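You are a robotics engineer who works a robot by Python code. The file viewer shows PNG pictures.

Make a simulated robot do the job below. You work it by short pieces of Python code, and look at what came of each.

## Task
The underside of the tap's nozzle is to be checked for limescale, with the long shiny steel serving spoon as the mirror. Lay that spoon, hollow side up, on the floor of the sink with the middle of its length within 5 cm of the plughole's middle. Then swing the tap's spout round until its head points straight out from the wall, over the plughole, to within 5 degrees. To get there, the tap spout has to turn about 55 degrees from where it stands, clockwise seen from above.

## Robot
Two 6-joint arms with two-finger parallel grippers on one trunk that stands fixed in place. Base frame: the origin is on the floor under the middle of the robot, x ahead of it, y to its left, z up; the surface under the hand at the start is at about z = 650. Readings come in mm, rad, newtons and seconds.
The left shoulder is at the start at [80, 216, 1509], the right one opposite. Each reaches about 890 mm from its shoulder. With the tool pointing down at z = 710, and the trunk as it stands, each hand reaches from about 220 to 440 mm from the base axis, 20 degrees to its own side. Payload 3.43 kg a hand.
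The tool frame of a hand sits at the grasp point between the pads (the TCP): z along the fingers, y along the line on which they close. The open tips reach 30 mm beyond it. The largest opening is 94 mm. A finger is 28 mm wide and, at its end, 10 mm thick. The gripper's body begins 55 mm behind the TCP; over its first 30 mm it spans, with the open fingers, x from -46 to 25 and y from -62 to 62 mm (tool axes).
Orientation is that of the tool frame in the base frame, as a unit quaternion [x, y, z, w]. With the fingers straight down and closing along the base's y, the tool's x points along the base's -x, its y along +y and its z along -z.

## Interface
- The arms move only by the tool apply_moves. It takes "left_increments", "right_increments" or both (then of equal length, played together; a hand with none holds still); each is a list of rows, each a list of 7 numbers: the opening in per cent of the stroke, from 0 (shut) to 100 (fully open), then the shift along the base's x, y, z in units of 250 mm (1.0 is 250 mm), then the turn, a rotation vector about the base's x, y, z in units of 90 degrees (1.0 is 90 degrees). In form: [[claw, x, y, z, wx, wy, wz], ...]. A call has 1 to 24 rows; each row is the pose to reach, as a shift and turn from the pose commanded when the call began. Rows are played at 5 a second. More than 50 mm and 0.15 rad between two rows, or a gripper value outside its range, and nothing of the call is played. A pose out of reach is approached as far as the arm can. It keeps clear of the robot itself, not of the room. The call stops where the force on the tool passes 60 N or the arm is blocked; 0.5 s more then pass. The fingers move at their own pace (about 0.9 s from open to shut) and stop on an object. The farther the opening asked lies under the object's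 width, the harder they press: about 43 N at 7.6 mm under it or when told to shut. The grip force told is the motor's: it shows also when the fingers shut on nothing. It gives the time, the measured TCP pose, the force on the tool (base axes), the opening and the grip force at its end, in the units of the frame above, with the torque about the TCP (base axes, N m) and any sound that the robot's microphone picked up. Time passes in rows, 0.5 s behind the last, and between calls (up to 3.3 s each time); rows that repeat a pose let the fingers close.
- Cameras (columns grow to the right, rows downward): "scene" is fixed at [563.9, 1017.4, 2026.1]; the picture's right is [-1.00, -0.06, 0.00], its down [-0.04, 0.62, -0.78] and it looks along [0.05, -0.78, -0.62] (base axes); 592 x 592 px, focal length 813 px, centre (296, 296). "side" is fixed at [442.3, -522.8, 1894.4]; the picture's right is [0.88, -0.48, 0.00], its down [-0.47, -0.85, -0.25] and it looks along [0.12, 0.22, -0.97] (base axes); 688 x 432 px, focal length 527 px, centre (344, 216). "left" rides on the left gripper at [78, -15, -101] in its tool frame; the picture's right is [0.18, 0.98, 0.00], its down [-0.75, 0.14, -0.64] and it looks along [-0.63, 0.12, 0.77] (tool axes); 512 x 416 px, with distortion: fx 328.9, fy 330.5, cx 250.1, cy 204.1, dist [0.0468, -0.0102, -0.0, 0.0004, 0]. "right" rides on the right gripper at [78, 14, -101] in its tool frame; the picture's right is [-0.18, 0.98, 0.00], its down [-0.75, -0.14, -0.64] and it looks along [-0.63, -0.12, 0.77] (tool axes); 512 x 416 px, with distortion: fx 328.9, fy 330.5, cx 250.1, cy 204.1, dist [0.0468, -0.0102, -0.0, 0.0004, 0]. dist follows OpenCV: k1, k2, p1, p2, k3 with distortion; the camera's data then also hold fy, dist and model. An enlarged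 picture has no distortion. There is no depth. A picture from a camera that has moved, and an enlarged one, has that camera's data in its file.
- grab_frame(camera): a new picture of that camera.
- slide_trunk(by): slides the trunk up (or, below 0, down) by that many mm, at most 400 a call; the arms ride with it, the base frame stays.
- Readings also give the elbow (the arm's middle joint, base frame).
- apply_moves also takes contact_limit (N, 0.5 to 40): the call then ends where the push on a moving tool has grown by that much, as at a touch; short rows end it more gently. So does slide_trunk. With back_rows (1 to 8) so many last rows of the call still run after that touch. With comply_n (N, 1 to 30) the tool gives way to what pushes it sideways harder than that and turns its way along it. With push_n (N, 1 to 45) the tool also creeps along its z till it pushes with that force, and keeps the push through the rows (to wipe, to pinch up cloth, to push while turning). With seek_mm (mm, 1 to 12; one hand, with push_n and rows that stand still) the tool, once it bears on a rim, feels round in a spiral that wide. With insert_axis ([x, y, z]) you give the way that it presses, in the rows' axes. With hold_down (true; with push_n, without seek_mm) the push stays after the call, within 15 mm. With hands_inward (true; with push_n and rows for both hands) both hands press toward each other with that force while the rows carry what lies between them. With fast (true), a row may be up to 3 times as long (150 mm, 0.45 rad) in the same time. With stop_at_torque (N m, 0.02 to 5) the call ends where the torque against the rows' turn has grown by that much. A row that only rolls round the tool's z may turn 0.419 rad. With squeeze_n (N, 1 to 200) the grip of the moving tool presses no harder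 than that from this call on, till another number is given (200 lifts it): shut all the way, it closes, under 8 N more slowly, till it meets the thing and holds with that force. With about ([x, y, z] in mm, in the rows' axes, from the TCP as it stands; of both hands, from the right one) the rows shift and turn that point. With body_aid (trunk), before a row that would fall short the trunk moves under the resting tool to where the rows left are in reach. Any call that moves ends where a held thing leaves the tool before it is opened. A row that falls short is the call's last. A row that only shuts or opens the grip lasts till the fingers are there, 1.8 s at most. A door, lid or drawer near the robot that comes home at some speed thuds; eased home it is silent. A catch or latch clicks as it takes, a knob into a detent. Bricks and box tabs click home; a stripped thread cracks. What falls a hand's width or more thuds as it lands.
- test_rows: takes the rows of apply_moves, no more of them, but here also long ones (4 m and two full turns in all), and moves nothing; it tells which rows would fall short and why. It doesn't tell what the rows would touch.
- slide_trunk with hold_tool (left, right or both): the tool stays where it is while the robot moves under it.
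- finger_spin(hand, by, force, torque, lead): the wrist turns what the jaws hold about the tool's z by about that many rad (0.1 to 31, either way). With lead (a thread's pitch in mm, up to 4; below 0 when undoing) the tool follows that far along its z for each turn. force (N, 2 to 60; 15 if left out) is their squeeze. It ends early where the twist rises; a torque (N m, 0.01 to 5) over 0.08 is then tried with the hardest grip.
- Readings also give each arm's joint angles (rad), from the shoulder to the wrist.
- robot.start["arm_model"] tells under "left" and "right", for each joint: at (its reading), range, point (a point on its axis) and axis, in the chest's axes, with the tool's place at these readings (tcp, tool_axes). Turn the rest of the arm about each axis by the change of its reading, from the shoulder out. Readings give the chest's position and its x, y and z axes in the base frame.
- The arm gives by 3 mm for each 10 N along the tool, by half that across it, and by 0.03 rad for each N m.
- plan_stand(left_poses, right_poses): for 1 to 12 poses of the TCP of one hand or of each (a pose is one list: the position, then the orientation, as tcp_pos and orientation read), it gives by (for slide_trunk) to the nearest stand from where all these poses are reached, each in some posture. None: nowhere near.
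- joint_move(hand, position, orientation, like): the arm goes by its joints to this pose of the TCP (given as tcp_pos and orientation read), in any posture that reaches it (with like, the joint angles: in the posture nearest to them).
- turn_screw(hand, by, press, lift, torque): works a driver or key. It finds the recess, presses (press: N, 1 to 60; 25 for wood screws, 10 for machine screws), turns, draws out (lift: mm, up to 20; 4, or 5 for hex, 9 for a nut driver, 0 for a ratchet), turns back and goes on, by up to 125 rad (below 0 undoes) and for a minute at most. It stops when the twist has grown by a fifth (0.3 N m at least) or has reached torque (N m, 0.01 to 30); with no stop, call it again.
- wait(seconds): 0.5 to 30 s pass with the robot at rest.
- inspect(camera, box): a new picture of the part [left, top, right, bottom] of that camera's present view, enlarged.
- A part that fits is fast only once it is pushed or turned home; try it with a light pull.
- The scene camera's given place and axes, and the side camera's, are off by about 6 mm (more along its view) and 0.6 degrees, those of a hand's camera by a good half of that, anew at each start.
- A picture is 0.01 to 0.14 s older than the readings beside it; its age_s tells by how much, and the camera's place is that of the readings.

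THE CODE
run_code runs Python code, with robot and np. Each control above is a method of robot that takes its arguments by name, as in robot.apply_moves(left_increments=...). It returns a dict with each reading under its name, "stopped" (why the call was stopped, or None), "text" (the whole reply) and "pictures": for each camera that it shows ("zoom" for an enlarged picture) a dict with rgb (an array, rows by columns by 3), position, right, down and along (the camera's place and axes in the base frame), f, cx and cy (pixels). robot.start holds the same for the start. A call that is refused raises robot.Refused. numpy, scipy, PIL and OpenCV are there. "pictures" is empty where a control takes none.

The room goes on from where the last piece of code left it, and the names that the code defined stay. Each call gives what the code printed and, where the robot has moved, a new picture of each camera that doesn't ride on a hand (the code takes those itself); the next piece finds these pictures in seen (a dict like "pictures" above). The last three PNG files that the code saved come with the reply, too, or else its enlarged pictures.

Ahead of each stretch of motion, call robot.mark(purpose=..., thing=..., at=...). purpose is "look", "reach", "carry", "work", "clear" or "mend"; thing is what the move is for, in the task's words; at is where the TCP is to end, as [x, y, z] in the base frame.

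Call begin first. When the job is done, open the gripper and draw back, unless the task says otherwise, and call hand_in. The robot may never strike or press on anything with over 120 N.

Request:
begin()

```text
The code runs in /workdir/runs/start0.
time: 0.0
left_tcp_pos: [638.0, -23.2, 1198.1]
left_orientation: [0.0, 1.0, 0.0, 0.0]
left_contact_force: [0.6, 0.7, 0.6]
left_ft_torque: [0.0, -0.02, -0.01]
left_opening: 94.1
left_grip_force: 0.0
left_joint angles: [-0.405, 0.876, 0.0, 1.124, 0.0, -2.0, 0.405]
left_elbow: [357.4, 98.7, 1302.2]
right_tcp_pos: [682.8, -216.2, 1162.3]
right_orientation: [0.0, 1.0, 0.0, 0.0]
right_contact_force: [0.0, 0.8, -0.1]
right_ft_torque: [-0.02, -0.02, -0.01]
right_opening: 94.0
right_grip_force: 0.2
right_joint angles: [0.0, 0.827, 0.0, 1.101, 0.0, -1.93, 0.0]
right_elbow: [369.1, -214.8, 1291.9]
trunk travel left (down, up): [-840.0, 0.0]
chest position: [-0.1, -0.4, 1508.6]
chest axes: [[1.0, 0.0, -0.0003], [0.0, 1.0, 0.0001], [0.0003, -0.0001, 1.0]]
at 0 s; pictures: scene, side
```

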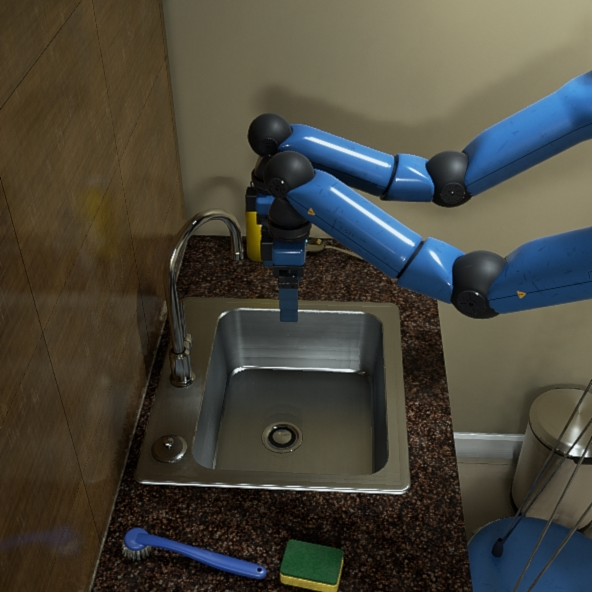

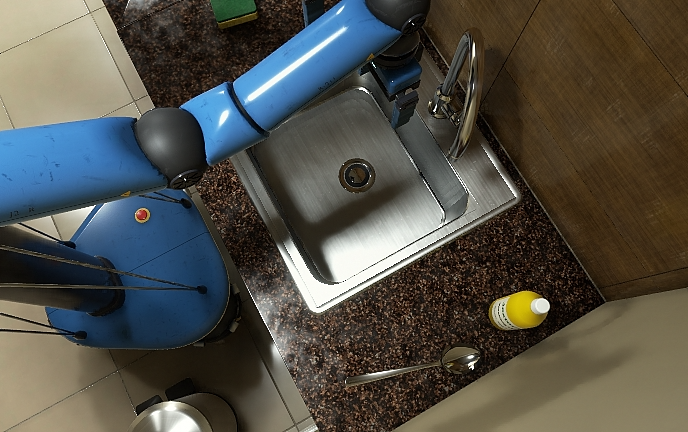

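```python
import numpy as np, cv2
from PIL import Image
print(robot.start.keys())
print(robot.start['arm_model'])
for k,v in robot.start['pictures'].items():
    print(k,{a:b for a,b in v.items() if a!='rgb'})
def save(p,name): Image.fromarray(p['rgb']).save(name)
z1=robot.inspect(camera='side',box=[330,290,530,415])['pictures']['zoom']; save(z1,'z1.png')
z2=robot.inspect(camera='side',box=[380,10,540,180])['pictures']['zoom']; save(z2,'z2.png')
z3=robot.inspect(camera='scene',box=[130,190,350,410])['pictures']['zoom']; save(z3,'z3.png')
print({a:b for a,b in z1.items() if a!='rgb'}, z1['rgb'].shape)
```

```text
dict_keys(['stopped', 'text', 'time', 'left_tcp_pos', 'left_orientation', 'left_contact_force', 'left_ft_torque', 'left_opening', 'left_grip_force', 'left_joint angles', 'left_elbow', 'right_tcp_pos', 'right_orientation', 'right_contact_force', 'right_ft_torque', 'right_opening', 'right_grip_force', 'right_joint angles', 'right_elbow', 'trunk travel left (down, up)', 'chest position', 'chest axes', 'pictures', 'arm_model'])
{'left': {'at': [-0.40457, 0.87616, 0.0, 1.12434, 0.00017, -2.00032, 0.40509], 'range': [[-1.8675, 1.8675], [-1.15192, 2.16421], [0.0, 0.0], [0.03491, 2.56563], [-2.86234, 2.86234], [-2.00713, 2.00713], [-3.00197, 3.00197]], 'point': [[79.5, 215.7, 102.1], [79.5, 215.7, 0.2], [156.3, 182.8, -69.4], [357.3, 96.8, -203.3], [456.4, 54.3, -194.5], [636.8, -22.9, -104.5], [636.9, -23.0, -174.5]], 'axis': [[-0.0003, 0.0001, 1.0], [-0.3937, -0.9193, -0.0001], [0.0, 0.0, 0.0], [-0.3937, -0.9193, -0.0001], [-0.8356, 0.3578, -0.4169], [-0.3937, -0.9192, 0.0001], [-0.0004, 0.0003, 1.0]], 'slides': [False, False, False, False, False, False, False], 'tcp': [636.9, -23.0, -309.5], 'tool_axes': [[-1.0, -0.0004, -0.0004], [-0.0004, 1.0, -0.0003], [0.0004, -0.0003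, -1.0]]}, 'right': {'at': [0.0, 0.82816, 0.0, 1.10148, 0.0, -1.92964, 0.00017], 'range': [[-1.8675, 1.8675], [-1.15192, 2.16421], [0.0, 0.0], [0.03491, 2.56563], [-2.86234, 2.86234], [-2.00713, 2.00713], [-3.00197, 3.00197]], 'point': [[79.5, -215.5, 102.1], [79.5, -215.5, 0.2], [159.6, -215.6, -73.3], [371.6, -215.6, -217.5], [479.7, -215.6, -216.4], [681.9, -215.6, -140.5], [681.9, -215.6, -210.5]], 'axis': [[0.0003, -0.0001, -1.0], [0.0, -1.0, 0.0001], [0.0, 0.0, 0.0], [0.0, -1.0, 0.0001], [0.9362, 0.0, 0.3515], [0.0, -1.0, 0.0001], [0.0003, -0.0001, -1.0]], 'slides': [False, False, False, False, False, False, False], 'tcp': [682.0, -215.6, -345.5], 'tool_axes': [[-1.0, 0.0001, -0.0003], [0.0001, 1.0, -0.0001], [0.0003, -0.0001, -1.0]]}}
scene {'position': array([ 563.9, 1017.4, 2026.1]), 'right': array([-0.998 , -0.0626,  0.    ]), 'down': array([-0.0389,  0.6205, -0.7832]), 'along': array([ 0.049 , -0.7817, -0.6217]), 'f': 813.3, 'cx': 296.0, 'cy': 296.0, 'age_s': 0.096}
right {'position': array([ 605. , -200.5, 1263.5]), 'right': array([0.1836, 0.983 , 0.0015]), 'down': array([ 0.7525, -0.1415,  0.6432]), 'along': array([ 0.6324, -0.1171, -0.7657]), 'f': 328.9, 'cx': 250.1, 'cy': 204.1, 'fy': 330.5, 'dist': array([ 0.0468, -0.0102, -0.    ,  0.0004,  0.    ]), 'model': 'radial', 'age_s': 0.067}
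left {'position': array([ 560.8,  -37.3, 1299.1]), 'right': array([-1.833e-01,  9.830e-01,  5.000e-04]), 'down': array([0.7547, 0.1404, 0.6409]), 'along': array([ 0.63  ,  0.1179, -0.7676]), 'f': 328.9, 'cx': 250.1, 'cy': 204.1, 'fy': 330.5, 'dist': array([ 0.0468, -0.0102, -0.    ,  0.0004,  0.    ]), 'model': 'radial', 'age_s': 0.08}
side {'position': array([ 442.3, -522.8, 1894.4]), 'right': array([ 0.8751, -0.484 ,  0.    ]), 'down': array([-0.4689, -0.8479, -0.2475]), 'along': array([ 0.1198,  0.2166, -0.9689]), 'f': 526.9, 'cx': 344.0, 'cy': 216.0, 'age_s': 0.093}
{'position': array([ 442.3, -522.8, 1894.4]), 'right': array([ 0.8751, -0.484 ,  0.    ]), 'down': array([-0.4689, -0.8479, -0.2475]), 'along': array([ 0.1198,  0.2166, -0.9689]), 'f': 1812.6, 'cx': 48.2, 'cy': -253.6, 'age_s': 0.093} (432, 688, 3)
at 0 s; pictures: z1.png, z2.png, z3.png
```

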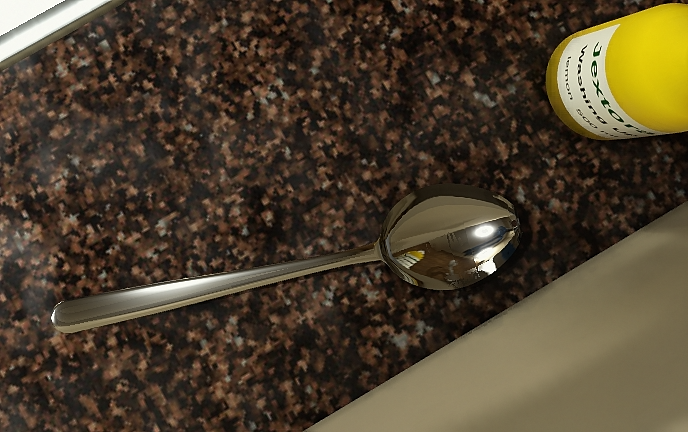

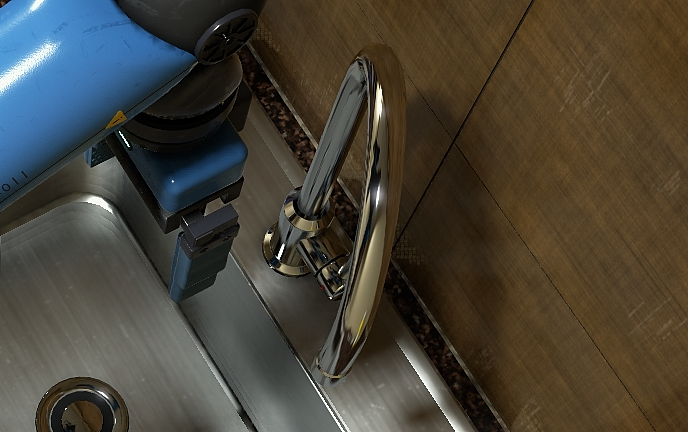

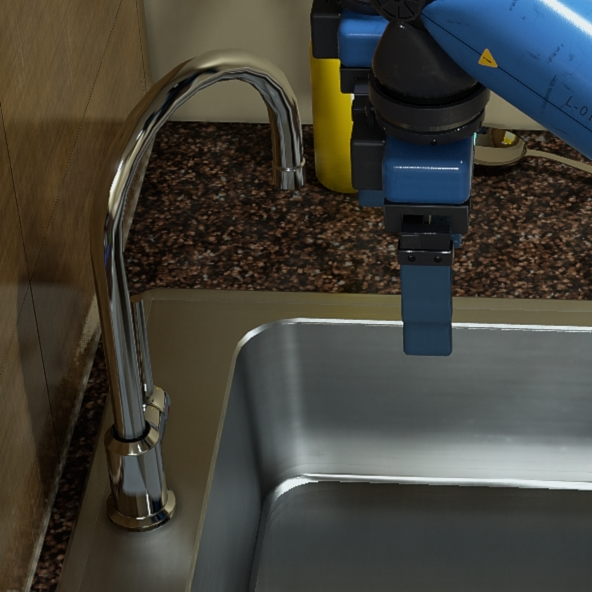

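```python
pl=robot.grab_frame(camera='left')['pictures']['left']; save(pl,'l.png')
pr=robot.grab_frame(camera='right')['pictures']['right']; save(pr,'r.png')
z4=robot.inspect(camera='scene',box=[290,205,400,315])['pictures']['zoom']; save(z4,'z4.png')
```

```text
at 0 s; pictures: l.png, r.png, z4.png
```

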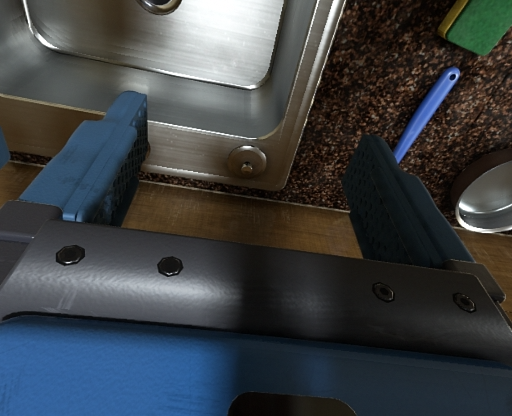

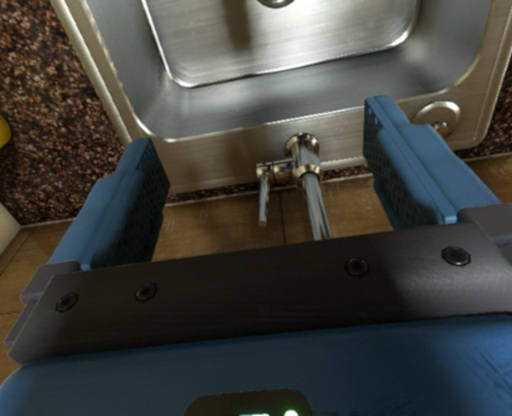

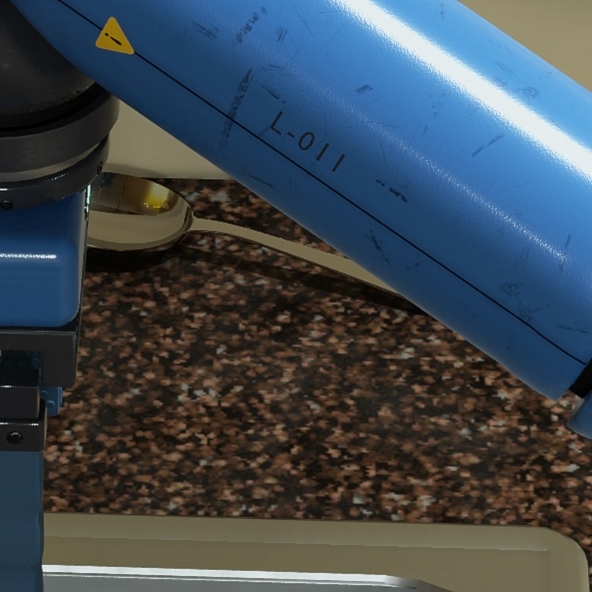

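```python
def ray(p,u,v):
    if 'dist' in p and p.get('dist') is not None:
        K=np.array([[p['f'],0,p['cx']],[0,p['fy'],p['cy']],[0,0,1]])
        x,y=cv2.undistortPoints(np.array([[[u,v]]],float),K,np.array(p['dist'],float))[0,0]
    else:
        x=(u-p['cx'])/p['f']; y=(v-p['cy'])/p.get('fy',p['f'])
    d=np.array(p['along'])+x*np.array(p['right'])+y*np.array(p['down'])
    return np.array(p['position'],float), d/np.linalg.norm(d)
def tri(*obs):
    A=np.zeros((3,3));b=np.zeros(3);R=[ray(*o) for o in obs]
    for o,d in R:
        M=np.eye(3)-np.outer(d,d);A+=M;b+=M@o
    X=np.linalg.solve(A,b)
    return X.round(1),[round(float(np.linalg.norm(np.cross(X-o,d))),1) for o,d in R]
def onz(p,u,v,z):
    o,d=ray(p,u,v);return (o+d*(z-o[2])/d[2]).round(1)
def proj(p,X):
    r=np.array(X,float)-np.array(p['position']);z=r@p['along'];x=r@p['right']/z;y=r@p['down']/z
    if p.get('dist') is not None:
        k=p['dist'];r2=x*x+y*y;s=1+k[0]*r2+k[1]*r2*r2
        x,y=x*s+2*k[2]*x*y+k[3]*(r2+2*x*x),y*s+k[2]*(r2+2*y*y)+2*k[3]*x*y
    return np.array([p['cx']+p['f']*x,p['cy']+p.get('fy',p['f'])*y]).round(1)
S=robot.start['pictures']['scene'];D=robot.start['pictures']['side']
print('plug',tri((S,282,436),(D,357,175)))
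print('corner near right',tri((S,399,303),(D,315,313)))
print('corner far right',tri((S,185,297),(D,523,197)))
print('tap base',tri((z3,141,510),(z2,290,250)), tri((z3,141,510),(z2,290,250),(pr,302,146)))
print('tap collar',tri((z3,131,433),(z2,311,208)),tri((z3,131,433),(z2,311,208),(pr,309,173)))
print('nozzle',tri((z3,289,186),(z2,326,377)))
print('spoon neck',tri((z4,192,222),(z1,380,250)))
za=robot.inspect(camera='scene',box=[130,290,420,500])['pictures']['zoom']; save(za,'za.png')
zb=robot.inspect(camera='side',box=[220,70,540,320])['pictures']['zoom']; save(zb,'zb.png')
zc=robot.inspect(camera='right',box=[230,110,380,250])['pictures']['zoom']; save(zc,'zc.png')
```

```text
plug (array([ 669.2, -177.9,  684.1]), [0.2, 0.2])
corner near right (array([ 423.7, -433.9,  863.3]), [3.7, 3.7])
corner far right (array([ 911.6, -433.3,  856.5]), [0.1, 0.1])
tap base (array([ 871.9, -176.2,  843.2]), [2.6, 2.6]) (array([ 868.9, -174. ,  840.6]), [6.9, 2.0, 8.6])
tap collar (array([ 873.6, -178.8,  920.9]), [2.0, 2.0]) (array([ 869.5, -175.4,  916.1]), [9.0, 4.3, 13.0])
nozzle (array([ 765.7, -333.3, 1041.2]), [4.3, 4.3])
spoon neck (array([ 591.5, -628.6,  876.5]), [2.4, 2.4])
at 0 s; pictures: za.png, zb.png, zc.png
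```

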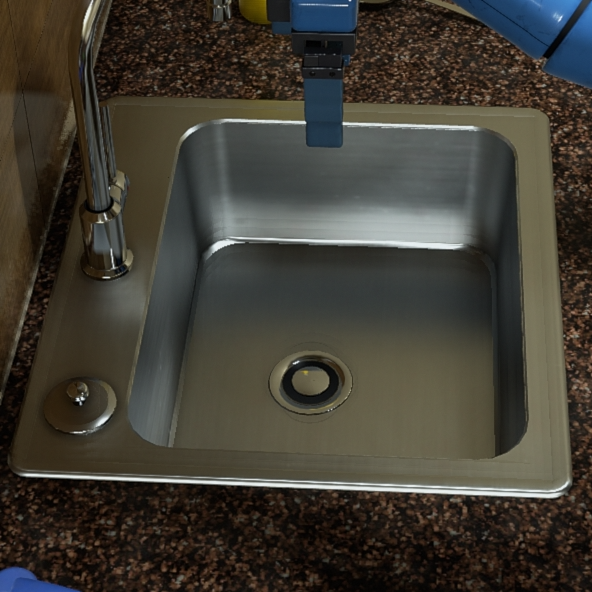

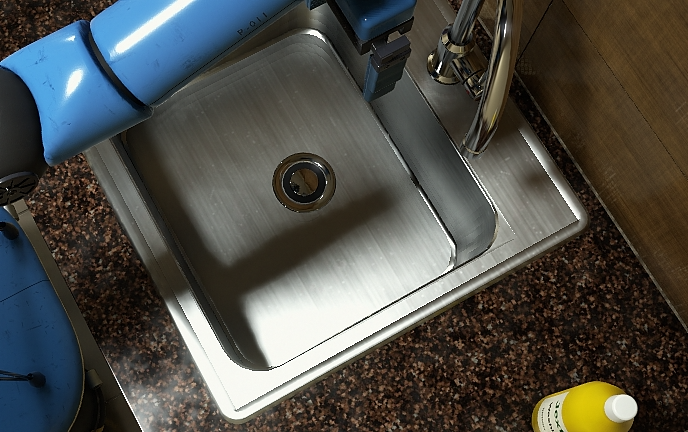

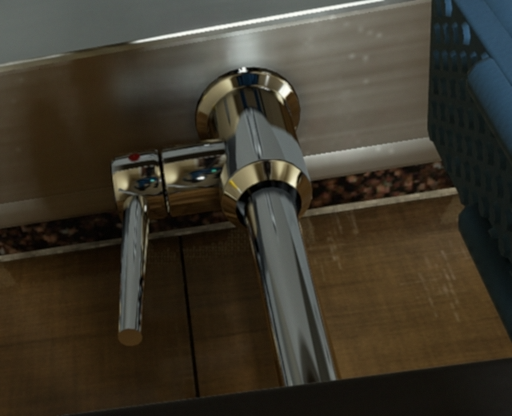

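```python
for z in (850,860,875):
    print(z,'end',onz(z1,52,318,z),'neck',onz(z1,380,250,z),'tip',onz(z1,520,226,z),'bowl sides',onz(z1,440,184,z),onz(z1,455,290,z))
print('handle width', onz(z1,75,299,856),onz(z1,80,332,856), onz(z1,250,268,868),onz(z1,253,288,868), onz(z1,340,250,875),onz(z1,343,266,875))
print('side wall',onz(D,385,432,850),onz(D,607,301,850),onz(S,190,236,850),onz(S,335,238,850))
print('back wall',onz(D,607,301,850),onz(D,480,115,850),onz(S,90,590,850))
print('counter front',onz(D,320,430,850),onz(D,105,0,850),onz(S,440,310,850),onz(S,472,590,850))
print('bottle base',onz(D,508,313,850),'top', onz(D,541,306,1050))
print('rim inner (scene)',[onz(za,u,v,855) for u,v in [(230,120),(470,127),(517,170),(527,410),(480,459),(180,448),(130,410),(178,160)]])
print('rim inner (side)',[onz(zb,u,v,855) for u,v in [(290,365),(480,255),(493,215),(405,75),(215,340),(120,160)]])
print('floor (scene)',[onz(za,u,v,682) for u,v in [(230,245),(460,250),(492,280),(495,440),(175,440),(200,270)]])
print('floor (side)',[onz(zb,u,v,682) for u,v in [(450,250),(330,50),(290,33),(130,150),(245,350)]])
zd=robot.inspect(camera='side',box=[420,335,500,385])['pictures']['zoom']; save(zd,'zd.png')
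ze=robot.inspect(camera='side',box=[317,150,397,200])['pictures']['zoom']; save(ze,'ze.png')
zf=robot.inspect(camera='scene',box=[160,195,260,295])['pictures']['zoom']; save(zf,'zf.png')
```

```text
850 end [ 416.1 -574.5  850. ] neck [ 593.  -631.1  850. ] tip [ 668.  -657.8  850. ] bowl sides [ 641.1 -616.9  850. ] [ 618.1 -669.3  850. ]
860 end [ 416.4 -574.   860. ] neck [ 591.5 -630.   860. ] tip [ 665.8 -656.5  860. ] bowl sides [ 639.1 -616.   860. ] [ 616.4 -667.9  860. ]
875 end [ 416.8 -573.2  875. ] neck [ 589.4 -628.5  875. ] tip [ 662.6 -654.6  875. ] bowl sides [ 636.3 -614.7  875. ] [ 613.9 -665.8  875. ]
handle width [ 432.1 -571.6  856. ] [ 426.1 -588.   856. ] [ 523.5 -603.   868. ] [ 519.6 -612.8  868. ] [ 570.4 -618.   875. ] [ 567.5 -625.9  875. ]
side wall [ 438.1 -687.4  850. ] [ 940.2 -690.3  850. ] [ 943.4 -691.4  850. ] [ 572.  -705.6  850. ]
back wall [ 940.2 -690.3  850. ] [ 936.  -234.7  850. ] [937.9 313.5 850. ]
counter front [ 334.4 -626.1  850. ] [340.1 420.8 850. ] [ 326.2 -430.7  850. ] [328.6 275.3 850. ]
bottle base [ 757.2 -615.6  850. ] top [ 748.7 -614.  1050. ]
rim inner (scene) [array([ 774.2, -400.9,  855. ]), array([ 507.7, -405.4,  855. ]), array([ 457.3, -336. ,  855. ]), array([455.3,  -1.5, 855. ]), array([498.4,  57.8, 855. ]), array([766.2,  62.2, 855. ]), array([817.9,  21.2, 855. ]), array([ 822.5, -329.6,  855. ])]
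rim inner (side) [array([ 514.7, -411.2,  855. ]), array([ 773.4, -406.2,  855. ]), array([ 813.1, -372. ,  855. ]), array([ 814.3, -165.8,  855. ]), array([ 453.2, -344.4,  855. ]), array([455.3, -94.9, 855. ])]
floor (scene) [array([ 779. , -381.3,  682. ]), array([ 510.8, -389.7,  682. ]), array([ 474.1, -342.7,  682. ]), array([ 473.2, -109.7,  682. ]), array([802.6, -89. , 682. ]), array([ 808.7, -337.9,  682. ])]
floor (side) [array([ 796.2, -360.9,  682. ]), array([800.9, -19.5, 682. ]), array([763.1,  32.5, 682. ]), array([476.5, -17.1, 682. ]), array([ 483.9, -346. ,  682. ])]
at 0 s; pictures: zd.png, ze.png, zf.png
```

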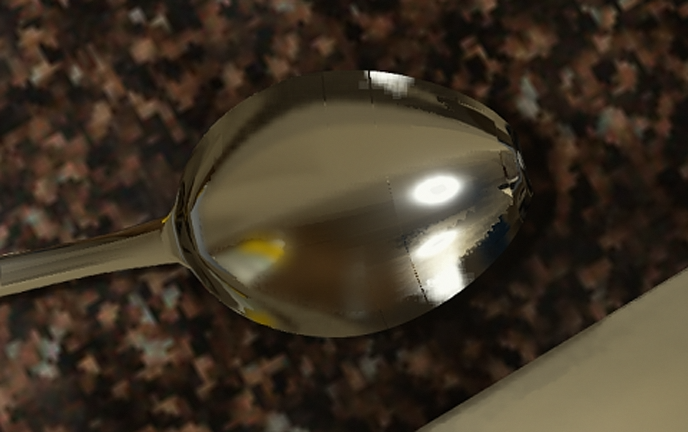

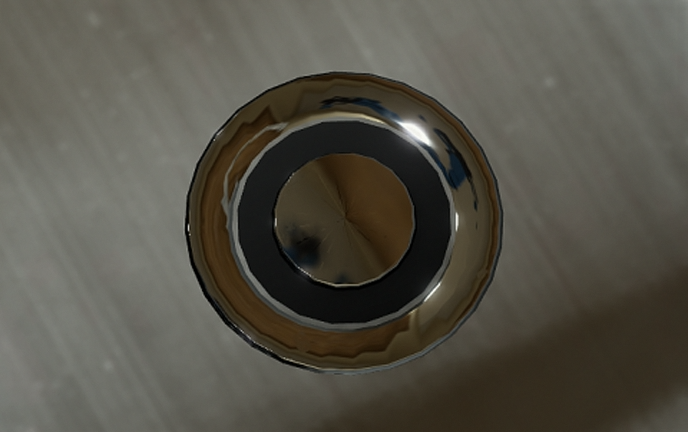

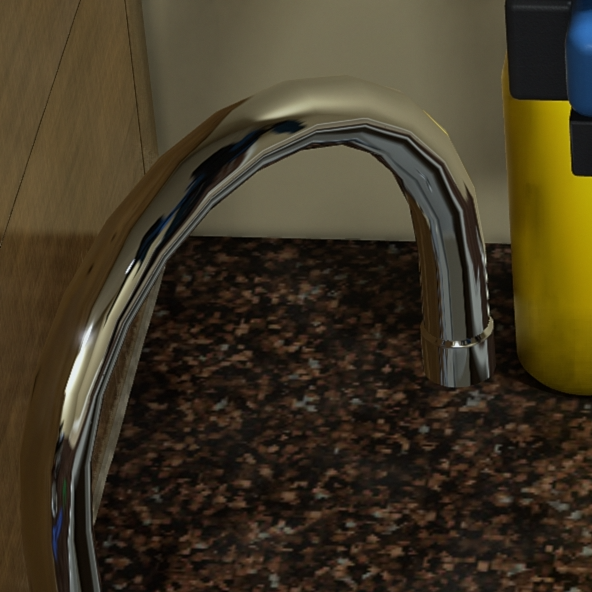

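```python
from scipy.spatial.transform import Rotation as Rot, Slerp
def draw(p,pts,name,lines=[]):
    im=p['rgb'].copy()
    for X in pts:
        u,v=proj(p,X);cv2.circle(im,(int(round(u)),int(round(v))),3,(255,0,0),1)
    for L in lines:
        q=np.array([proj(p,X) for X in L]);cv2.polylines(im,[(q*16).round().astype(np.int32)],False,(0,255,0),1,cv2.LINE_AA,4)
    Image.fromarray(im).save(name)
def rect(x0,x1,y0,y1,z): return np.array([[x0,y0,z],[x1,y0,z],[x1,y1,z],[x0,y1,z],[x0,y0,z]],float)
st=robot.start
L=[]
for h in ('left','right'):
    P=np.array(st[h+'_tcp_pos']);R=Rot.from_quat(st[h+'_orientation'])
    for r in [rect(-14,14,47,57,30),rect(-14,14,-47,-57,30),rect(-25,25,-62,62,-55)]:
        L.append(P+R.apply(r))
g1=robot.inspect(camera='side',box=[320,30,480,135])['pictures']['zoom']; draw(g1,[],'g1.png',L)
g2=robot.inspect(camera='scene',box=[215,185,360,330])['pictures']['zoom']; draw(g2,[],'g2.png',L)
draw(pr,[],'g3.png',L[3:5])
```

```text
at 0 s; pictures: g1.png, g2.png, g3.png
```

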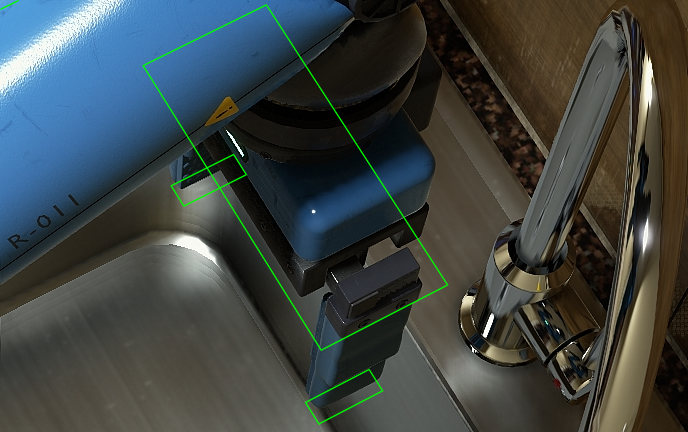

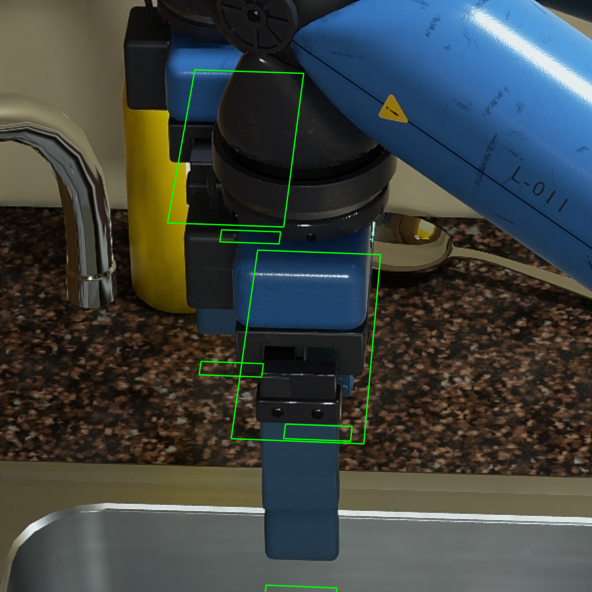

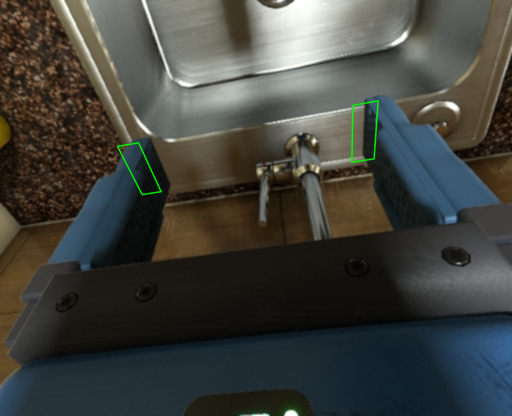

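```python
h1=robot.inspect(camera='side',box=[350,55,446,135])['pictures']['zoom']; 
def bright(p,name,g=0.6):
    Image.fromarray((255*(p['rgb']/255.)**g).astype(np.uint8)).save(name)
bright(h1,'h1.png')
h2=robot.inspect(camera='right',box=[90,110,210,210])['pictures']['zoom']; bright(h2,'h2.png')
h3=robot.inspect(camera='right',box=[345,80,465,180])['pictures']['zoom']; bright(h3,'h3.png')
print(h1['rgb'].shape,h2['rgb'].shape)
```

```text
(432, 688, 3) (416, 512, 3)
at 0 s; pictures: h1.png, h2.png, h3.png
```

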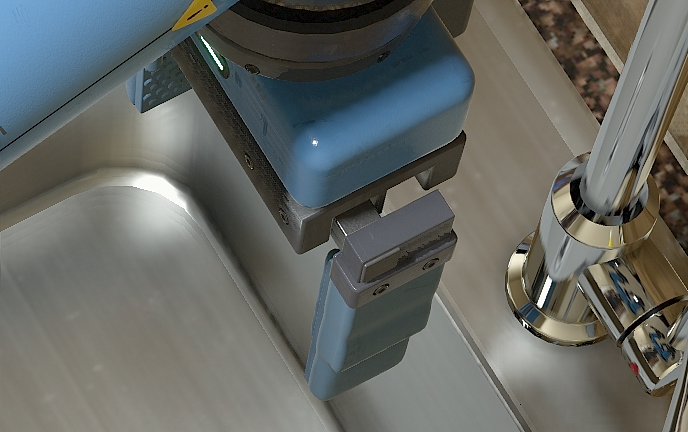

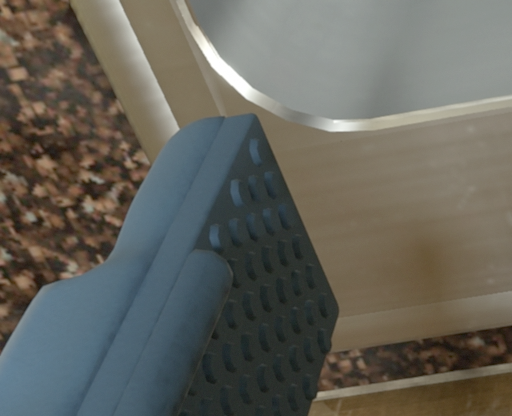

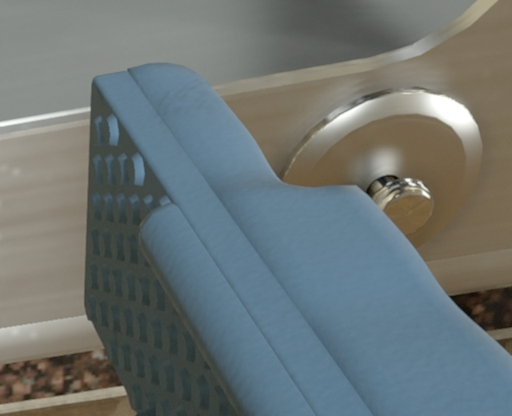

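```python
from scipy.optimize import least_squares
PR=np.array(st['right_tcp_pos']);RR=Rot.from_quat(st['right_orientation'])
PL=np.array(st['left_tcp_pos']);RL=Rot.from_quat(st['left_orientation'])
for p,t,uv in [(h2,[14,-47,30],(255,113)),(h2,[-14,-47,30],(340,313)),(h3,[14,47,30],(93,76)),(h3,[-14,47,30],(85,316)),(h1,[14,-57,30],(321,404)),(h1,[-14,-57,30],(405,360))]:
    print(proj(p,PR+RR.apply(t)),uv)
k1=robot.inspect(camera='scene',box=[130,340,320,500])['pictures']['zoom']; bright(k1,'k1.png')
k2=robot.inspect(camera='left',box=[90,70,310,210])['pictures']['zoom']; bright(k2,'k2.png')
k3=robot.inspect(camera='side',box=[410,60,510,170])['pictures']['zoom']; bright(k3,'k3.png')
```

```text
[205.5 135. ] (255, 113)
[298.1 337.7] (340, 313)
[ 40.9 102.7] (93, 76)
[ 38.1 338.5] (85, 316)
[321.1 420.8] (321, 404)
[404.7 377.2] (405, 360)
at 0 s; pictures: k1.png, k2.png, k3.png
```

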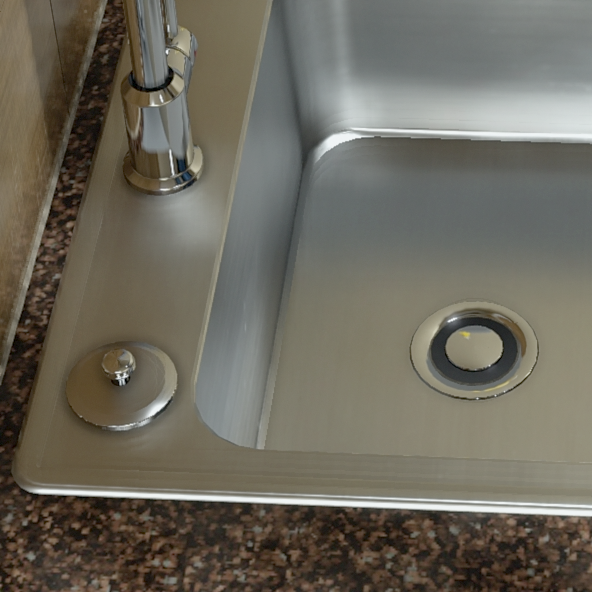

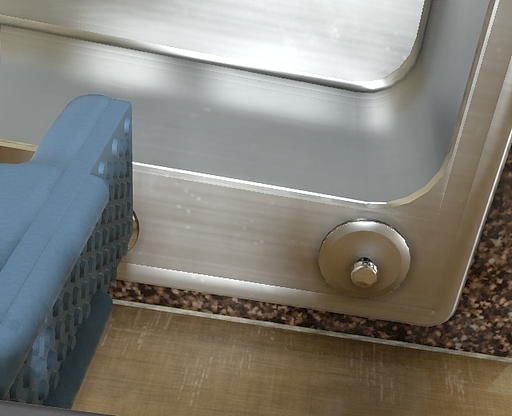

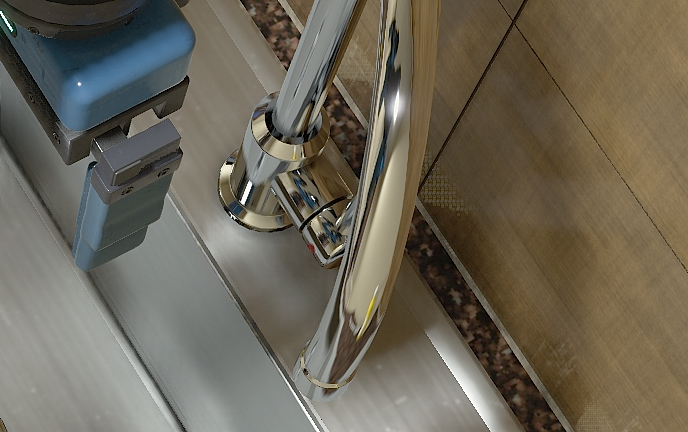

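```python
cams=['scene','side','left','right']
def corr(p,c):
    B=np.array([p['right'],p['down'],p['along']],float).T
    q=dict(p);q['position']=np.array(p['position'])+B@c[:3]
    B2=B@Rot.from_rotvec(c[3:]).as_matrix()
    q['right'],q['down'],q['along']=B2.T
    return q
def angres(p,u,v,X):
    o,d=ray(p,u,v);e=(X-o)/np.linalg.norm(X-o)-d
    return np.array([e@p['right'],e@p['down']])
known=[('right',h2,(255,113),PR+RR.apply([14,-47,30])),('right',h2,(340,313),PR+RR.apply([-14,-47,30])),('right',h3,(93,76),PR+RR.apply([14,47,30])),('right',h3,(85,316),PR+RR.apply([-14,47,30])),
('side',h1,(321,404),PR+RR.apply([14,-57,30])),('side',h1,(405,360),PR+RR.apply([-14,-57,30])),('side',h1,(140,113),PR+RR.apply([14,47,30])),
('scene',g2,(340,561),PL+RL.apply([14,57,30])),('scene',g2,(266,560),PL+RL.apply([-14,57,30])),('scene',g2,(197,334),PR+RR.apply([-14,57,30])),
('left',k2,(131,101),PL+RL.apply([14,-47,30])),('left',k2,(132,240),PL+RL.apply([-14,-47,30]))]
free={'knob':([860,15,875],[('scene',k1,(118,360)),('left',k2,(364,274)),('right',h3,(407,214))]),
'base':([872,-177,855],[('scene',k1,(163,164)),('side',k3,(259,188)),('right',zc,(247,115))]),
'collar':([872,-177,925],[('scene',k1,(150,77)),('side',k3,(294,118)),('right',zc,(269,208))]),
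'plug':([669,-178,684],[('scene',k1,(474,350)),('side',ze,(345,222))]),
'nozring':([766,-333,1050],[('scene',zf,(457,328)),('side',k3,(327,364))]),
'neck':([591,-628,876],[('scene',z4,(192,221)),('side',zd,(170,240))])}
# lines: (name, axis that is constant, z name)
lines={'rimback':(0,'zr',818,[('scene',k1,(270,20)),('scene',k1,(200,360)),('left',k2,(140,165)),('left',k2,(340,200)),('right',zc,(150,42)),('right',zc,(400,3)),('side',k3,(175,203)),('side',k3,(315,410))]),
'rimright':(1,'zr',-405,[('scene',za,(240,120)),('scene',za,(460,126)),('side',zb,(290,364)),('side',zb,(470,261))]),
'wallback':(0,'zc',938,[('scene',k1,(103,20)),('scene',k1,(10,350)),('left',k2,(130,302)),('left',k2,(500,357)),('right',zc,(20,256)),('right',zc,(430,191)),('side',k3,(425,215)),('side',k3,(560,410))]),
'wallside':(1,'zc',-690,[('scene',zf,(200,236)),('scene',zf,(400,241)),('scene',z4,(200,179)),('side',zd,(420,430)),('side',zd,(685,270)),('side',D,(606,301))])}
names=list(free);ln=list(lines)
def unpack(x):
    C={c:x[6*i:6*i+6] for i,c in enumerate(cams)};k=24
    F={n:x[k+3*i:k+3*i+3] for i,n in enumerate(names)};k+=3*len(names)
    Lv={n:x[k+i] for i,n in enumerate(ln)};k+=len(ln)
    return C,F,Lv,dict(zr=x[k],zc=x[k+1],yaw=x[k+2])
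def res(x):
    C,F,Lv,G=unpack(x);r=[]
    for c in cams:
        s=(5,0.008) if c in('scene','side') else (3,0.005)
        r+=list(C[c][:3]/s[0])+list(C[c][3:]/s[1])
    for c,p,uv,X in known:
        q=corr(p,C[c]);dist=np.linalg.norm(X-q['position'])
        r+=list(angres(q,*uv,X)*dist/(0.6 if c in('left','right') else 1.3))
    for n in names:
        for c,p,uv in free[n][1]:
            q=corr(p,C[c]);r+=list(angres(q,*uv,F[n])*np.linalg.norm(F[n]-q['position'])/1.3)
    Ry=Rot.from_rotvec([0,0,G['yaw']]);c0=np.array([670,-178,0.])
    for n in ln:
        ax,zn,_,obs=lines[n]
        P0=c0.copy();P0[ax]=Lv[n];P0=c0+Ry.apply(P0-c0);P0[2]=G[zn];dl=Ry.apply(np.eye(3)[1-ax])
        for c,p,uv in obs:
            o,d=ray(corr(p,C[c]),*uv);nn=np.cross(d,dl);r.append((o-P0)@nn/np.linalg.norm(nn)/1.5)
    r+=list((F['base'][:2]-F['collar'][:2])/0.5);r.append((G['zr']-G['zc']-5)/4)
    return np.array(r)
x0=np.r_[np.zeros(24),np.concatenate([free[n][0] for n in names]),[lines[n][2] for n in ln],855,850,0]
sol=least_squares(res,x0,loss='soft_l1',f_scale=2,x_scale='jac');C,F,Lv,G=unpack(sol.x)
np.set_printoptions(suppress=True,precision=3,linewidth=160)
print(C);print(F);print(Lv,G);print(sol.fun.round(1))
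sd=np.sqrt(np.diag(np.linalg.inv(sol.jac.T@sol.jac)));print(sd[24:])
```

```text
{'scene': array([-2.606,  2.267,  0.067, -0.011,  0.002,  0.007]), 'side': array([ 0.45 , -0.29 ,  3.456, -0.006, -0.   ,  0.003]), 'left': array([-1.574,  2.135,  0.893, -0.009,  0.   , -0.003]), 'right': array([-4.625,  2.826,  0.047,  0.002, -0.003, -0.002])}
{'knob': array([871.057,  13.624, 844.421]), 'base': array([ 877.175, -176.026,  821.734]), 'collar': array([ 877.405, -176.008,  902.815]), 'plug': array([ 671.593, -176.382,  648.141]), 'nozring': array([ 768.271, -331.869, 1041.322]), 'neck': array([ 590.466, -636.117,  841.486])}
{'rimback': np.float64(827.9039096171707), 'rimright': np.float64(-409.3508278964611), 'wallback': np.float64(946.6209032582695), 'wallside': np.float64(-700.7850224155751)} {'zr': np.float64(821.4753635545404), 'zc': np.float64(819.6732610543567), 'yaw': np.float64(0.004875527384967158)}
[-0.5  0.5  0.  -1.4  0.2  0.9  0.1 -0.1  0.7 -0.7 -0.   0.4 -0.5  0.7  0.3 -1.9  0.  -0.7 -1.5  0.9  0.   0.3 -0.5 -0.4 -0.2 -0.4  0.2  0.6 -0.   0.2 -0.1
  0.1 -0.3 -0.2 -0.3 -0.2  0.2  0.6 -1.1  0.2 -0.2 -0.2  0.3 -0.1 -0.2  0.4  0.1 -0.7  0.3  0.1  0.1  0.8 -0.3 -0.3  0.3  0.7  2.6 -0.5  0.2  0.   0.9 -0.3
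 -0.4 -0.1 -0.1 -0.1 -0.2 -0.  -0.2  0.1  0.5  0.2  0.5 -0.3  0.9  0.2  0.8 -0.4 -2.1 -0.2 -0.7  0.3 -0.3  1.2  0.   1.8 -0.6 -0.1  0.8 -0.3 -1.2  0.4 -0.3
  0.5  0.3 -0.9  0.1  0.9  0.1  0.1  0.2 -0.1  0.1 -0.3 -0.5 -0.  -0.8]
[1.693 1.497 2.401 1.458 1.242 2.528 1.439 1.218 2.144 1.786 2.126 3.474 1.454 1.505 2.051 2.133 3.085 3.73  1.626 1.939 2.274 3.104 2.79  3.373 0.004]
at 0 s; pictures: none, as the robot has not moved
```

```python
cz1=corr(z1,C['side'])
end=onz(cz1,52,318,823);neck=onz(cz1,380,250,842);tip=onz(cz1,520,226,838)
print(end,neck,tip,np.linalg.norm(tip-end),np.degrees(np.arctan2(*(tip-end)[1::-1])))
print('bottle',onz(corr(D,C['side']),508,313,820))
cza=corr(za,C['scene']);czb=corr(zb,C['side'])
print('floor',[onz(cza,u,v,650) for u,v in [(230,245),(460,250),(492,280),(495,440),(175,440),(200,270)]],[onz(czb,u,v,650) for u,v in [(450,250),(330,50),(290,33),(130,150),(245,350)]])
print('rim',[onz(cza,u,v,822) for u,v in [(230,120),(517,170),(527,410),(480,459),(130,410)]])
AM=st['arm_model']
def fk(h,q,zs):
    m=AM[h];R=np.eye(3);t=np.zeros(3);pts=[]
    for i in range(7):
        p=np.array(m['point'][i]);a=np.array(m['axis'][i]);pts.append(R@p+t)
        Ri=Rot.from_rotvec(a*(q[i]-m['at'][i])).as_matrix()
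        t=t+R@(p-Ri@p);R=R@Ri
    o=np.array([0,0,zs])
    return R@m['tcp']+t+o,R@np.array(m['tool_axes']).T,np.array(pts)+o
def ik(h,P,R,zs,q0=None):
    m=AM[h];idx=[0,1,3,4,5,6];q0=np.array(m['at'] if q0 is None else q0,float);rg=np.array(m['range'])[idx]
    def f(x):
        q=np.zeros(7);q[idx]=x;p,r,_=fk(h,q,zs)
        return np.r_[p-P,300*Rot.from_matrix(r@R.as_matrix().T).as_rotvec()]
    s=least_squares(f,np.clip(q0[idx],rg[:,0]+1e-4,rg[:,1]-1e-4),bounds=(rg[:,0],rg[:,1]));q=np.zeros(7);q[idx]=s.x
    return q,np.linalg.norm(s.fun),fk(h,q,zs)[2][3]
R0=Rot.from_quat([0,1,0,0])
def ori(yaw,pitch=0): return Rot.from_euler('z',yaw,degrees=True)*Rot.from_euler('y',-pitch,degrees=True)*R0
for zs in (1330,1300,1270,1240,1210):
    print(zs)
    for P,y in [((540,-620,930),-18),((540,-620,853),-18),((600,-420,900),-18),((655,-178,900),-18),((655,-178,683),-18)]:
        q,e,el=ik('right',np.array(P),ori(y),zs);print('  ',P,q.round(2),round(e,1),el.round())
```

```text
[ 412.7 -579.6  823. ] [ 590.7 -635.9  842. ] [ 666.8 -663.5  838. ] 268.01309669491894 -18.27244645690965
bottle [ 762.1 -622.9  820. ]
floor [array([ 781.1, -381.4,  650. ]), array([ 509.9, -387.1,  650. ]), array([ 473. , -339.8,  650. ]), array([ 473.4, -106.5,  650. ]), array([807.3, -88.8, 650. ]), array([ 811.5, -338.3,  650. ])] [array([ 801.3, -363.1,  650. ]), array([806.6, -14.9, 650. ]), array([768.2,  38.3, 650. ]), array([475.6, -10.9, 650. ]), array([ 482.1, -346.8,  650. ])]
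rim [array([ 775.9, -406.4,  822. ]), array([ 455.1, -338.1,  822. ]), array([454.7,  -2.5, 822. ]), array([498.9,  56.8, 822. ]), array([823.7,  17. , 822. ])]
1330
   (540, -620, 930) [ 0.72  0.84  0.    0.91 -0.   -1.75 -0.41] 0.0 [ 300. -409. 1115.]
   (540, -620, 853) [ 0.72  0.87  0.    0.61 -0.   -1.48 -0.41] 0.0 [ 305. -413. 1123.]
   (600, -420, 900) [ 0.37  0.63  0.    1.2  -0.   -1.83 -0.06] 0.0 [ 306. -304. 1059.]
   (655, -178, 900) [-0.07  0.69  0.    1.1   0.   -1.79  0.38] 0.0 [ 337. -199. 1074.]
   (655, -178, 683) [-0.07  0.8   0.    0.22  0.   -0.96  0.38] 37.8 [ 366. -197. 1106.]
1300
   (540, -620, 930) [ 0.72  0.85  0.    0.98 -0.   -1.83 -0.41] 0.0 [ 302. -411. 1089.]
   (540, -620, 853) [ 0.72  0.84  0.    0.76 -0.   -1.6  -0.41] 0.0 [ 301. -410. 1086.]
   (600, -420, 900) [ 0.37  0.65  0.    1.27 -0.   -1.91 -0.06] 0.0 [ 310. -306. 1033.]
   (655, -178, 900) [-0.07  0.7   0.    1.17  0.   -1.87  0.38] 0.0 [ 341. -199. 1047.]
   (655, -178, 683) [-0.07  0.84  0.    0.22  0.   -1.03  0.38] 21.8 [ 374. -196. 1087.]
1270
   (540, -620, 930) [ 0.72  0.87  0.    1.04 -0.   -1.91 -0.41] 0.0 [ 306. -414. 1065.]
   (540, -620, 853) [ 0.72  0.83  0.    0.87 -0.   -1.7  -0.41] 0.0 [ 300. -409. 1054.]
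   (600, -420, 900) [ 0.37  0.67  0.    1.32 -0.   -1.99 -0.06] 0.0 [ 316. -308. 1009.]
   (655, -178, 900) [-0.07  0.72  0.    1.22  0.   -1.95  0.38] 0.0 [ 347. -198. 1023.]
   (655, -178, 683) [-0.07  0.88  0.    0.22  0.   -1.09  0.38] 6.8 [ 382. -196. 1068.]
1240
   (540, -620, 930) [ 0.72  0.9   0.    1.08 -0.   -1.98 -0.41] 0.0 [ 310. -418. 1043.]
   (540, -620, 853) [ 0.72  0.84  0.    0.95 -0.   -1.79 -0.41] 0.0 [ 301. -410. 1026.]
   (600, -420, 900) [ 0.37  0.71  0.    1.32 -0.   -2.01 -0.06] 14.9 [ 325. -312.  989.]
   (655, -178, 900) [-0.07  0.75  0.    1.26  0.   -2.01  0.38] 3.1 [ 354. -198. 1001.]
   (655, -178, 683) [-0.07  0.77  0.    0.53  0.   -1.3   0.38] 0.0 [ 359. -197. 1007.]
1210
   (540, -620, 930) [ 0.72  0.95  0.    1.07 -0.   -2.01 -0.41] 8.2 [ 317. -424. 1029.]
   (540, -620, 853) [ 0.72  0.86  0.    1.01 -0.   -1.87 -0.41] 0.0 [ 304. -412. 1001.]
   (600, -420, 900) [ 0.37  0.75  0.    1.3  -0.   -2.01 -0.06] 33.3 [ 335. -316.  970.]
   (655, -178, 900) [-0.07  0.8   0.    1.23  0.   -2.01  0.38] 20.9 [ 365. -197.  985.]
   (655, -178, 683) [-0.07  0.71  0.    0.74  0.   -1.46  0.38] 0.0 [ 344. -198.  961.]
at 0 s; pictures: none, as the robot has not moved
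```

```python
cmdP=PR.copy();cmdR=RR;cmdG=100.
def rows_from(poses):
    return [[float(g)]+list(map(float,(np.array(P)-cmdP)/250))+list(map(float,(R*cmdR.inv()).as_rotvec()/(np.pi/2))) for P,R,g in poses]
def steps(poses):
    Ps=[cmdP]+[np.array(p[0]) for p in poses];Rs=[cmdR]+[p[1] for p in poses]
    return max(np.linalg.norm(a-b) for a,b in zip(Ps,Ps[1:])),max((a*b.inv()).magnitude() for a,b in zip(Rs,Rs[1:]))
def brief(r):
    print({k:r[k] for k in r if k.startswith('right') or k in('stopped','time','chest position','left_tcp_pos','left_contact_force') or 'sound' in k})
def go(poses,**kw):
    global cmdP,cmdR,cmdG,last
    r=robot.apply_moves(right_increments=rows_from(poses),**kw);last=r
    if r['stopped']: cmdP=np.array(r['right_tcp_pos']);cmdR=Rot.from_quat(r['right_orientation'])
    else: cmdP=np.array(poses[-1][0],float);cmdR=poses[-1][1]
    cmdG=poses[-1][2];print(r['text']);return r
ease=lambda t:t*t*(3-2*t)
sh=np.array([80,-216.]);tg=np.array([543.,-622.5])
a1=np.arctan2(*(tg-sh)[::-1]);r0=np.linalg.norm(cmdP[:2]-sh);r1=np.linalg.norm(tg-sh)
N=15;poses=[]
for i in range(1,N+1):
    s=ease(i/N);a=a1*s;r=r0+(r1-r0)*s
    poses.append((np.r_[sh+r*np.array([np.cos(a),np.sin(a)]),cmdP[2]],ori(-18.2*s),100-60*min(1,i/8)))
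print(steps(poses));t=robot.test_rows(right_increments=rows_from(poses));print(t['text'])
```

```text
(np.float64(43.858042823507176), 0.031717933138317105)
every row is in reach
at 0 s; pictures: scene, side
```

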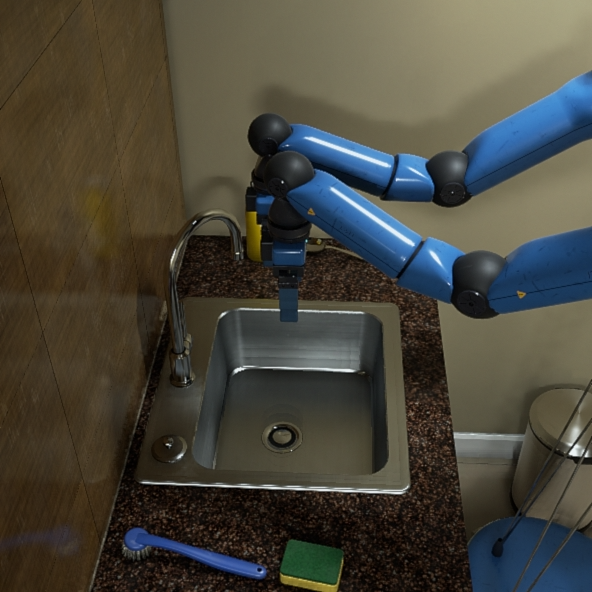

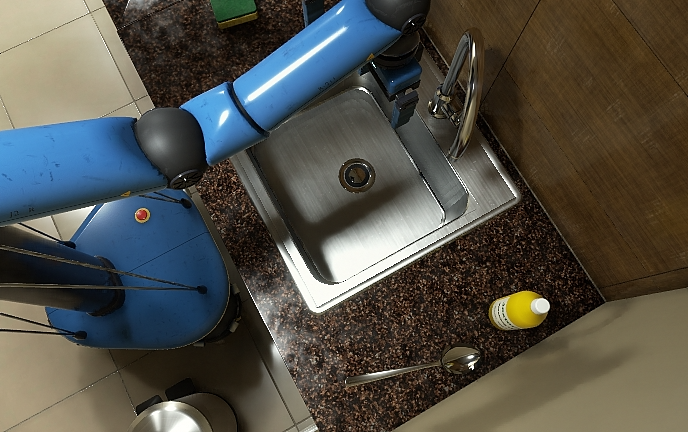

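```python
robot.mark(purpose='reach',thing='long shiny steel serving spoon',at=[543,-622.5,854])
r=go(poses)
p1=robot.grab_frame(camera='right')['pictures']['right']
draw(corr(p1,C['right']),[end,neck,tip],'p1.png',[[[x,-701+0.0049*(x-670),820] for x in range(450,950,50)]])
```

```text
time: 3.5
left_tcp_pos: [637.9, -23.4, 1198.3]
left_orientation: [0.0, 1.0, 0.0, 0.0]
left_contact_force: [0.0, 0.5, 0.6]
left_ft_torque: [0.0, 0.01, 0.01]
left_opening: 94.1
left_grip_force: 0.0
left_joint angles: [-0.405, 0.876, 0.0, 1.124, 0.0, -2.0, 0.405]
left_elbow: [357.4, 98.7, 1302.2]
right_tcp_pos: [544.6, -624.0, 1161.8]
right_orientation: [0.156, 0.988, 0.001, 0.0]
right_contact_force: [0.0, -0.2, 1.4]
right_ft_torque: [-0.02, 0.03, -0.01]
right_opening: 37.2
right_grip_force: 0.0
right_joint angles: [0.721, 0.883, 0.0, 0.995, 0.003, -1.878, -0.407]
right_elbow: [307.5, -415.0, 1307.2]
right joints allow a turn about the tool's z of: [3.316, -2.618]
trunk travel left (down, up): [-840.0, 0.0]
chest position: [-0.2, -0.5, 1508.6]
chest axes: [[1.0, 0.0, -0.0003], [0.0, 1.0, 0.0001], [0.0003, -0.0001, 1.0]]
at 4 s; pictures: scene, side, p1.png
```

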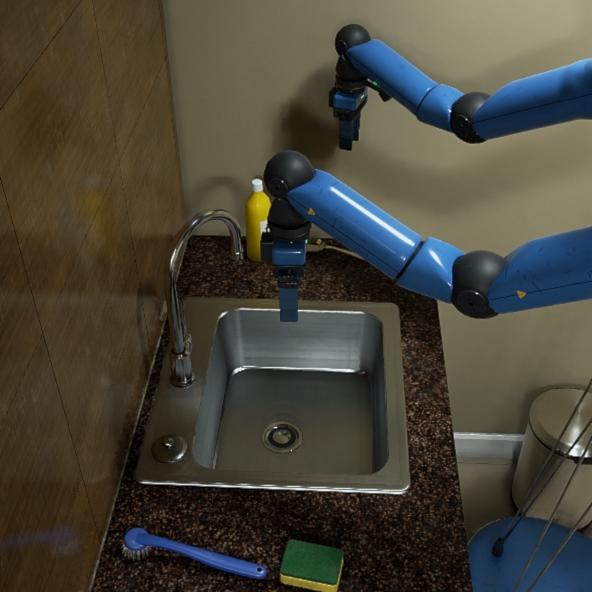

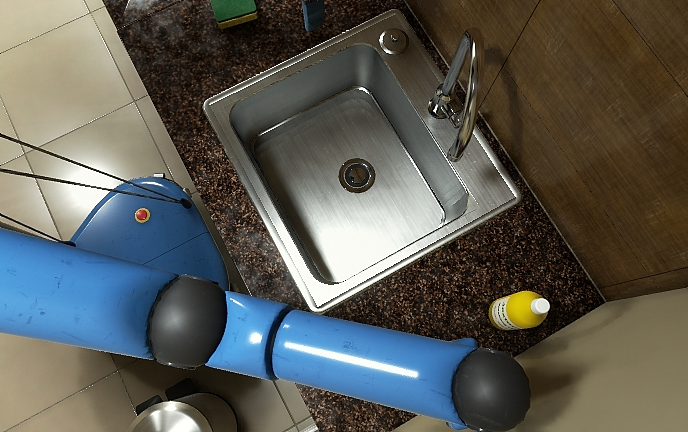

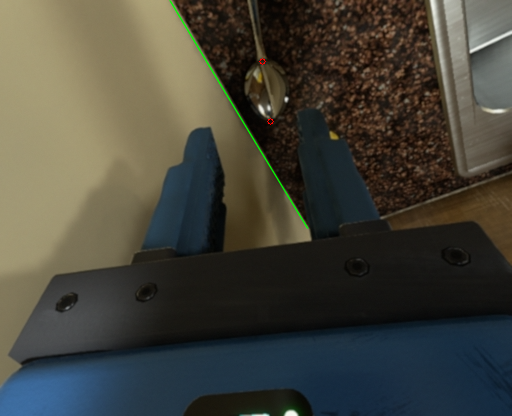

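```python
tapS=robot.inspect(camera='side',box=[400,20,520,170])['pictures']['zoom']
r=robot.slide_trunk(by=-254);print(r['text'])
cmdP=cmdP+np.array([0,0,-254.])
p2=robot.grab_frame(camera='right')['pictures']['right']
p2z=robot.inspect(camera='right',box=[120,0,400,228])['pictures']['zoom']
draw(corr(p2z,C['right']),[end,neck,tip,[543,-622.5,838]],'p2.png',[[[x,-701+0.0049*(x-670),820] for x in range(450,950,50)]])
s2=robot.inspect(camera='scene',box=[290,190,390,290])['pictures']['zoom'];draw(corr(s2,C['scene']),[end,neck,tip,[543,-622.5,838]],'s2.png')
```

```text
time: 7.1
left_tcp_pos: [638.0, -23.2, 945.4]
left_orientation: [0.0, 1.0, 0.0, 0.0]
left_contact_force: [0.0, 0.2, 0.4]
left_ft_torque: [0.0, -0.01, -0.01]
left_opening: 94.1
left_grip_force: 0.1
left_joint angles: [-0.405, 0.878, 0.0, 1.124, 0.0, -2.002, 0.405]
left_elbow: [358.3, 93.2, 1050.9]
right_tcp_pos: [542.7, -622.0, 907.2]
right_orientation: [0.156, 0.988, 0.001, 0.0]
right_contact_force: [-0.9, -0.2, -1.5]
right_ft_torque: [0.02, 0.02, -0.01]
right_opening: 37.2
right_grip_force: 0.0
right_joint angles: [0.721, 0.881, 0.0, 1.0, 0.003, -1.883, -0.407]
right_elbow: [309.1, -417.4, 1049.4]
trunk travel left (down, up): [-586.0, 254.0]
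chest position: [-1.4, -0.0, 1254.0]
chest axes: [[1.0, 0.0, 0.0], [0.0, 1.0, 0.0], [0.0, 0.0, 1.0]]
at 7 s; pictures: scene, side, p2.png, s2.png
```

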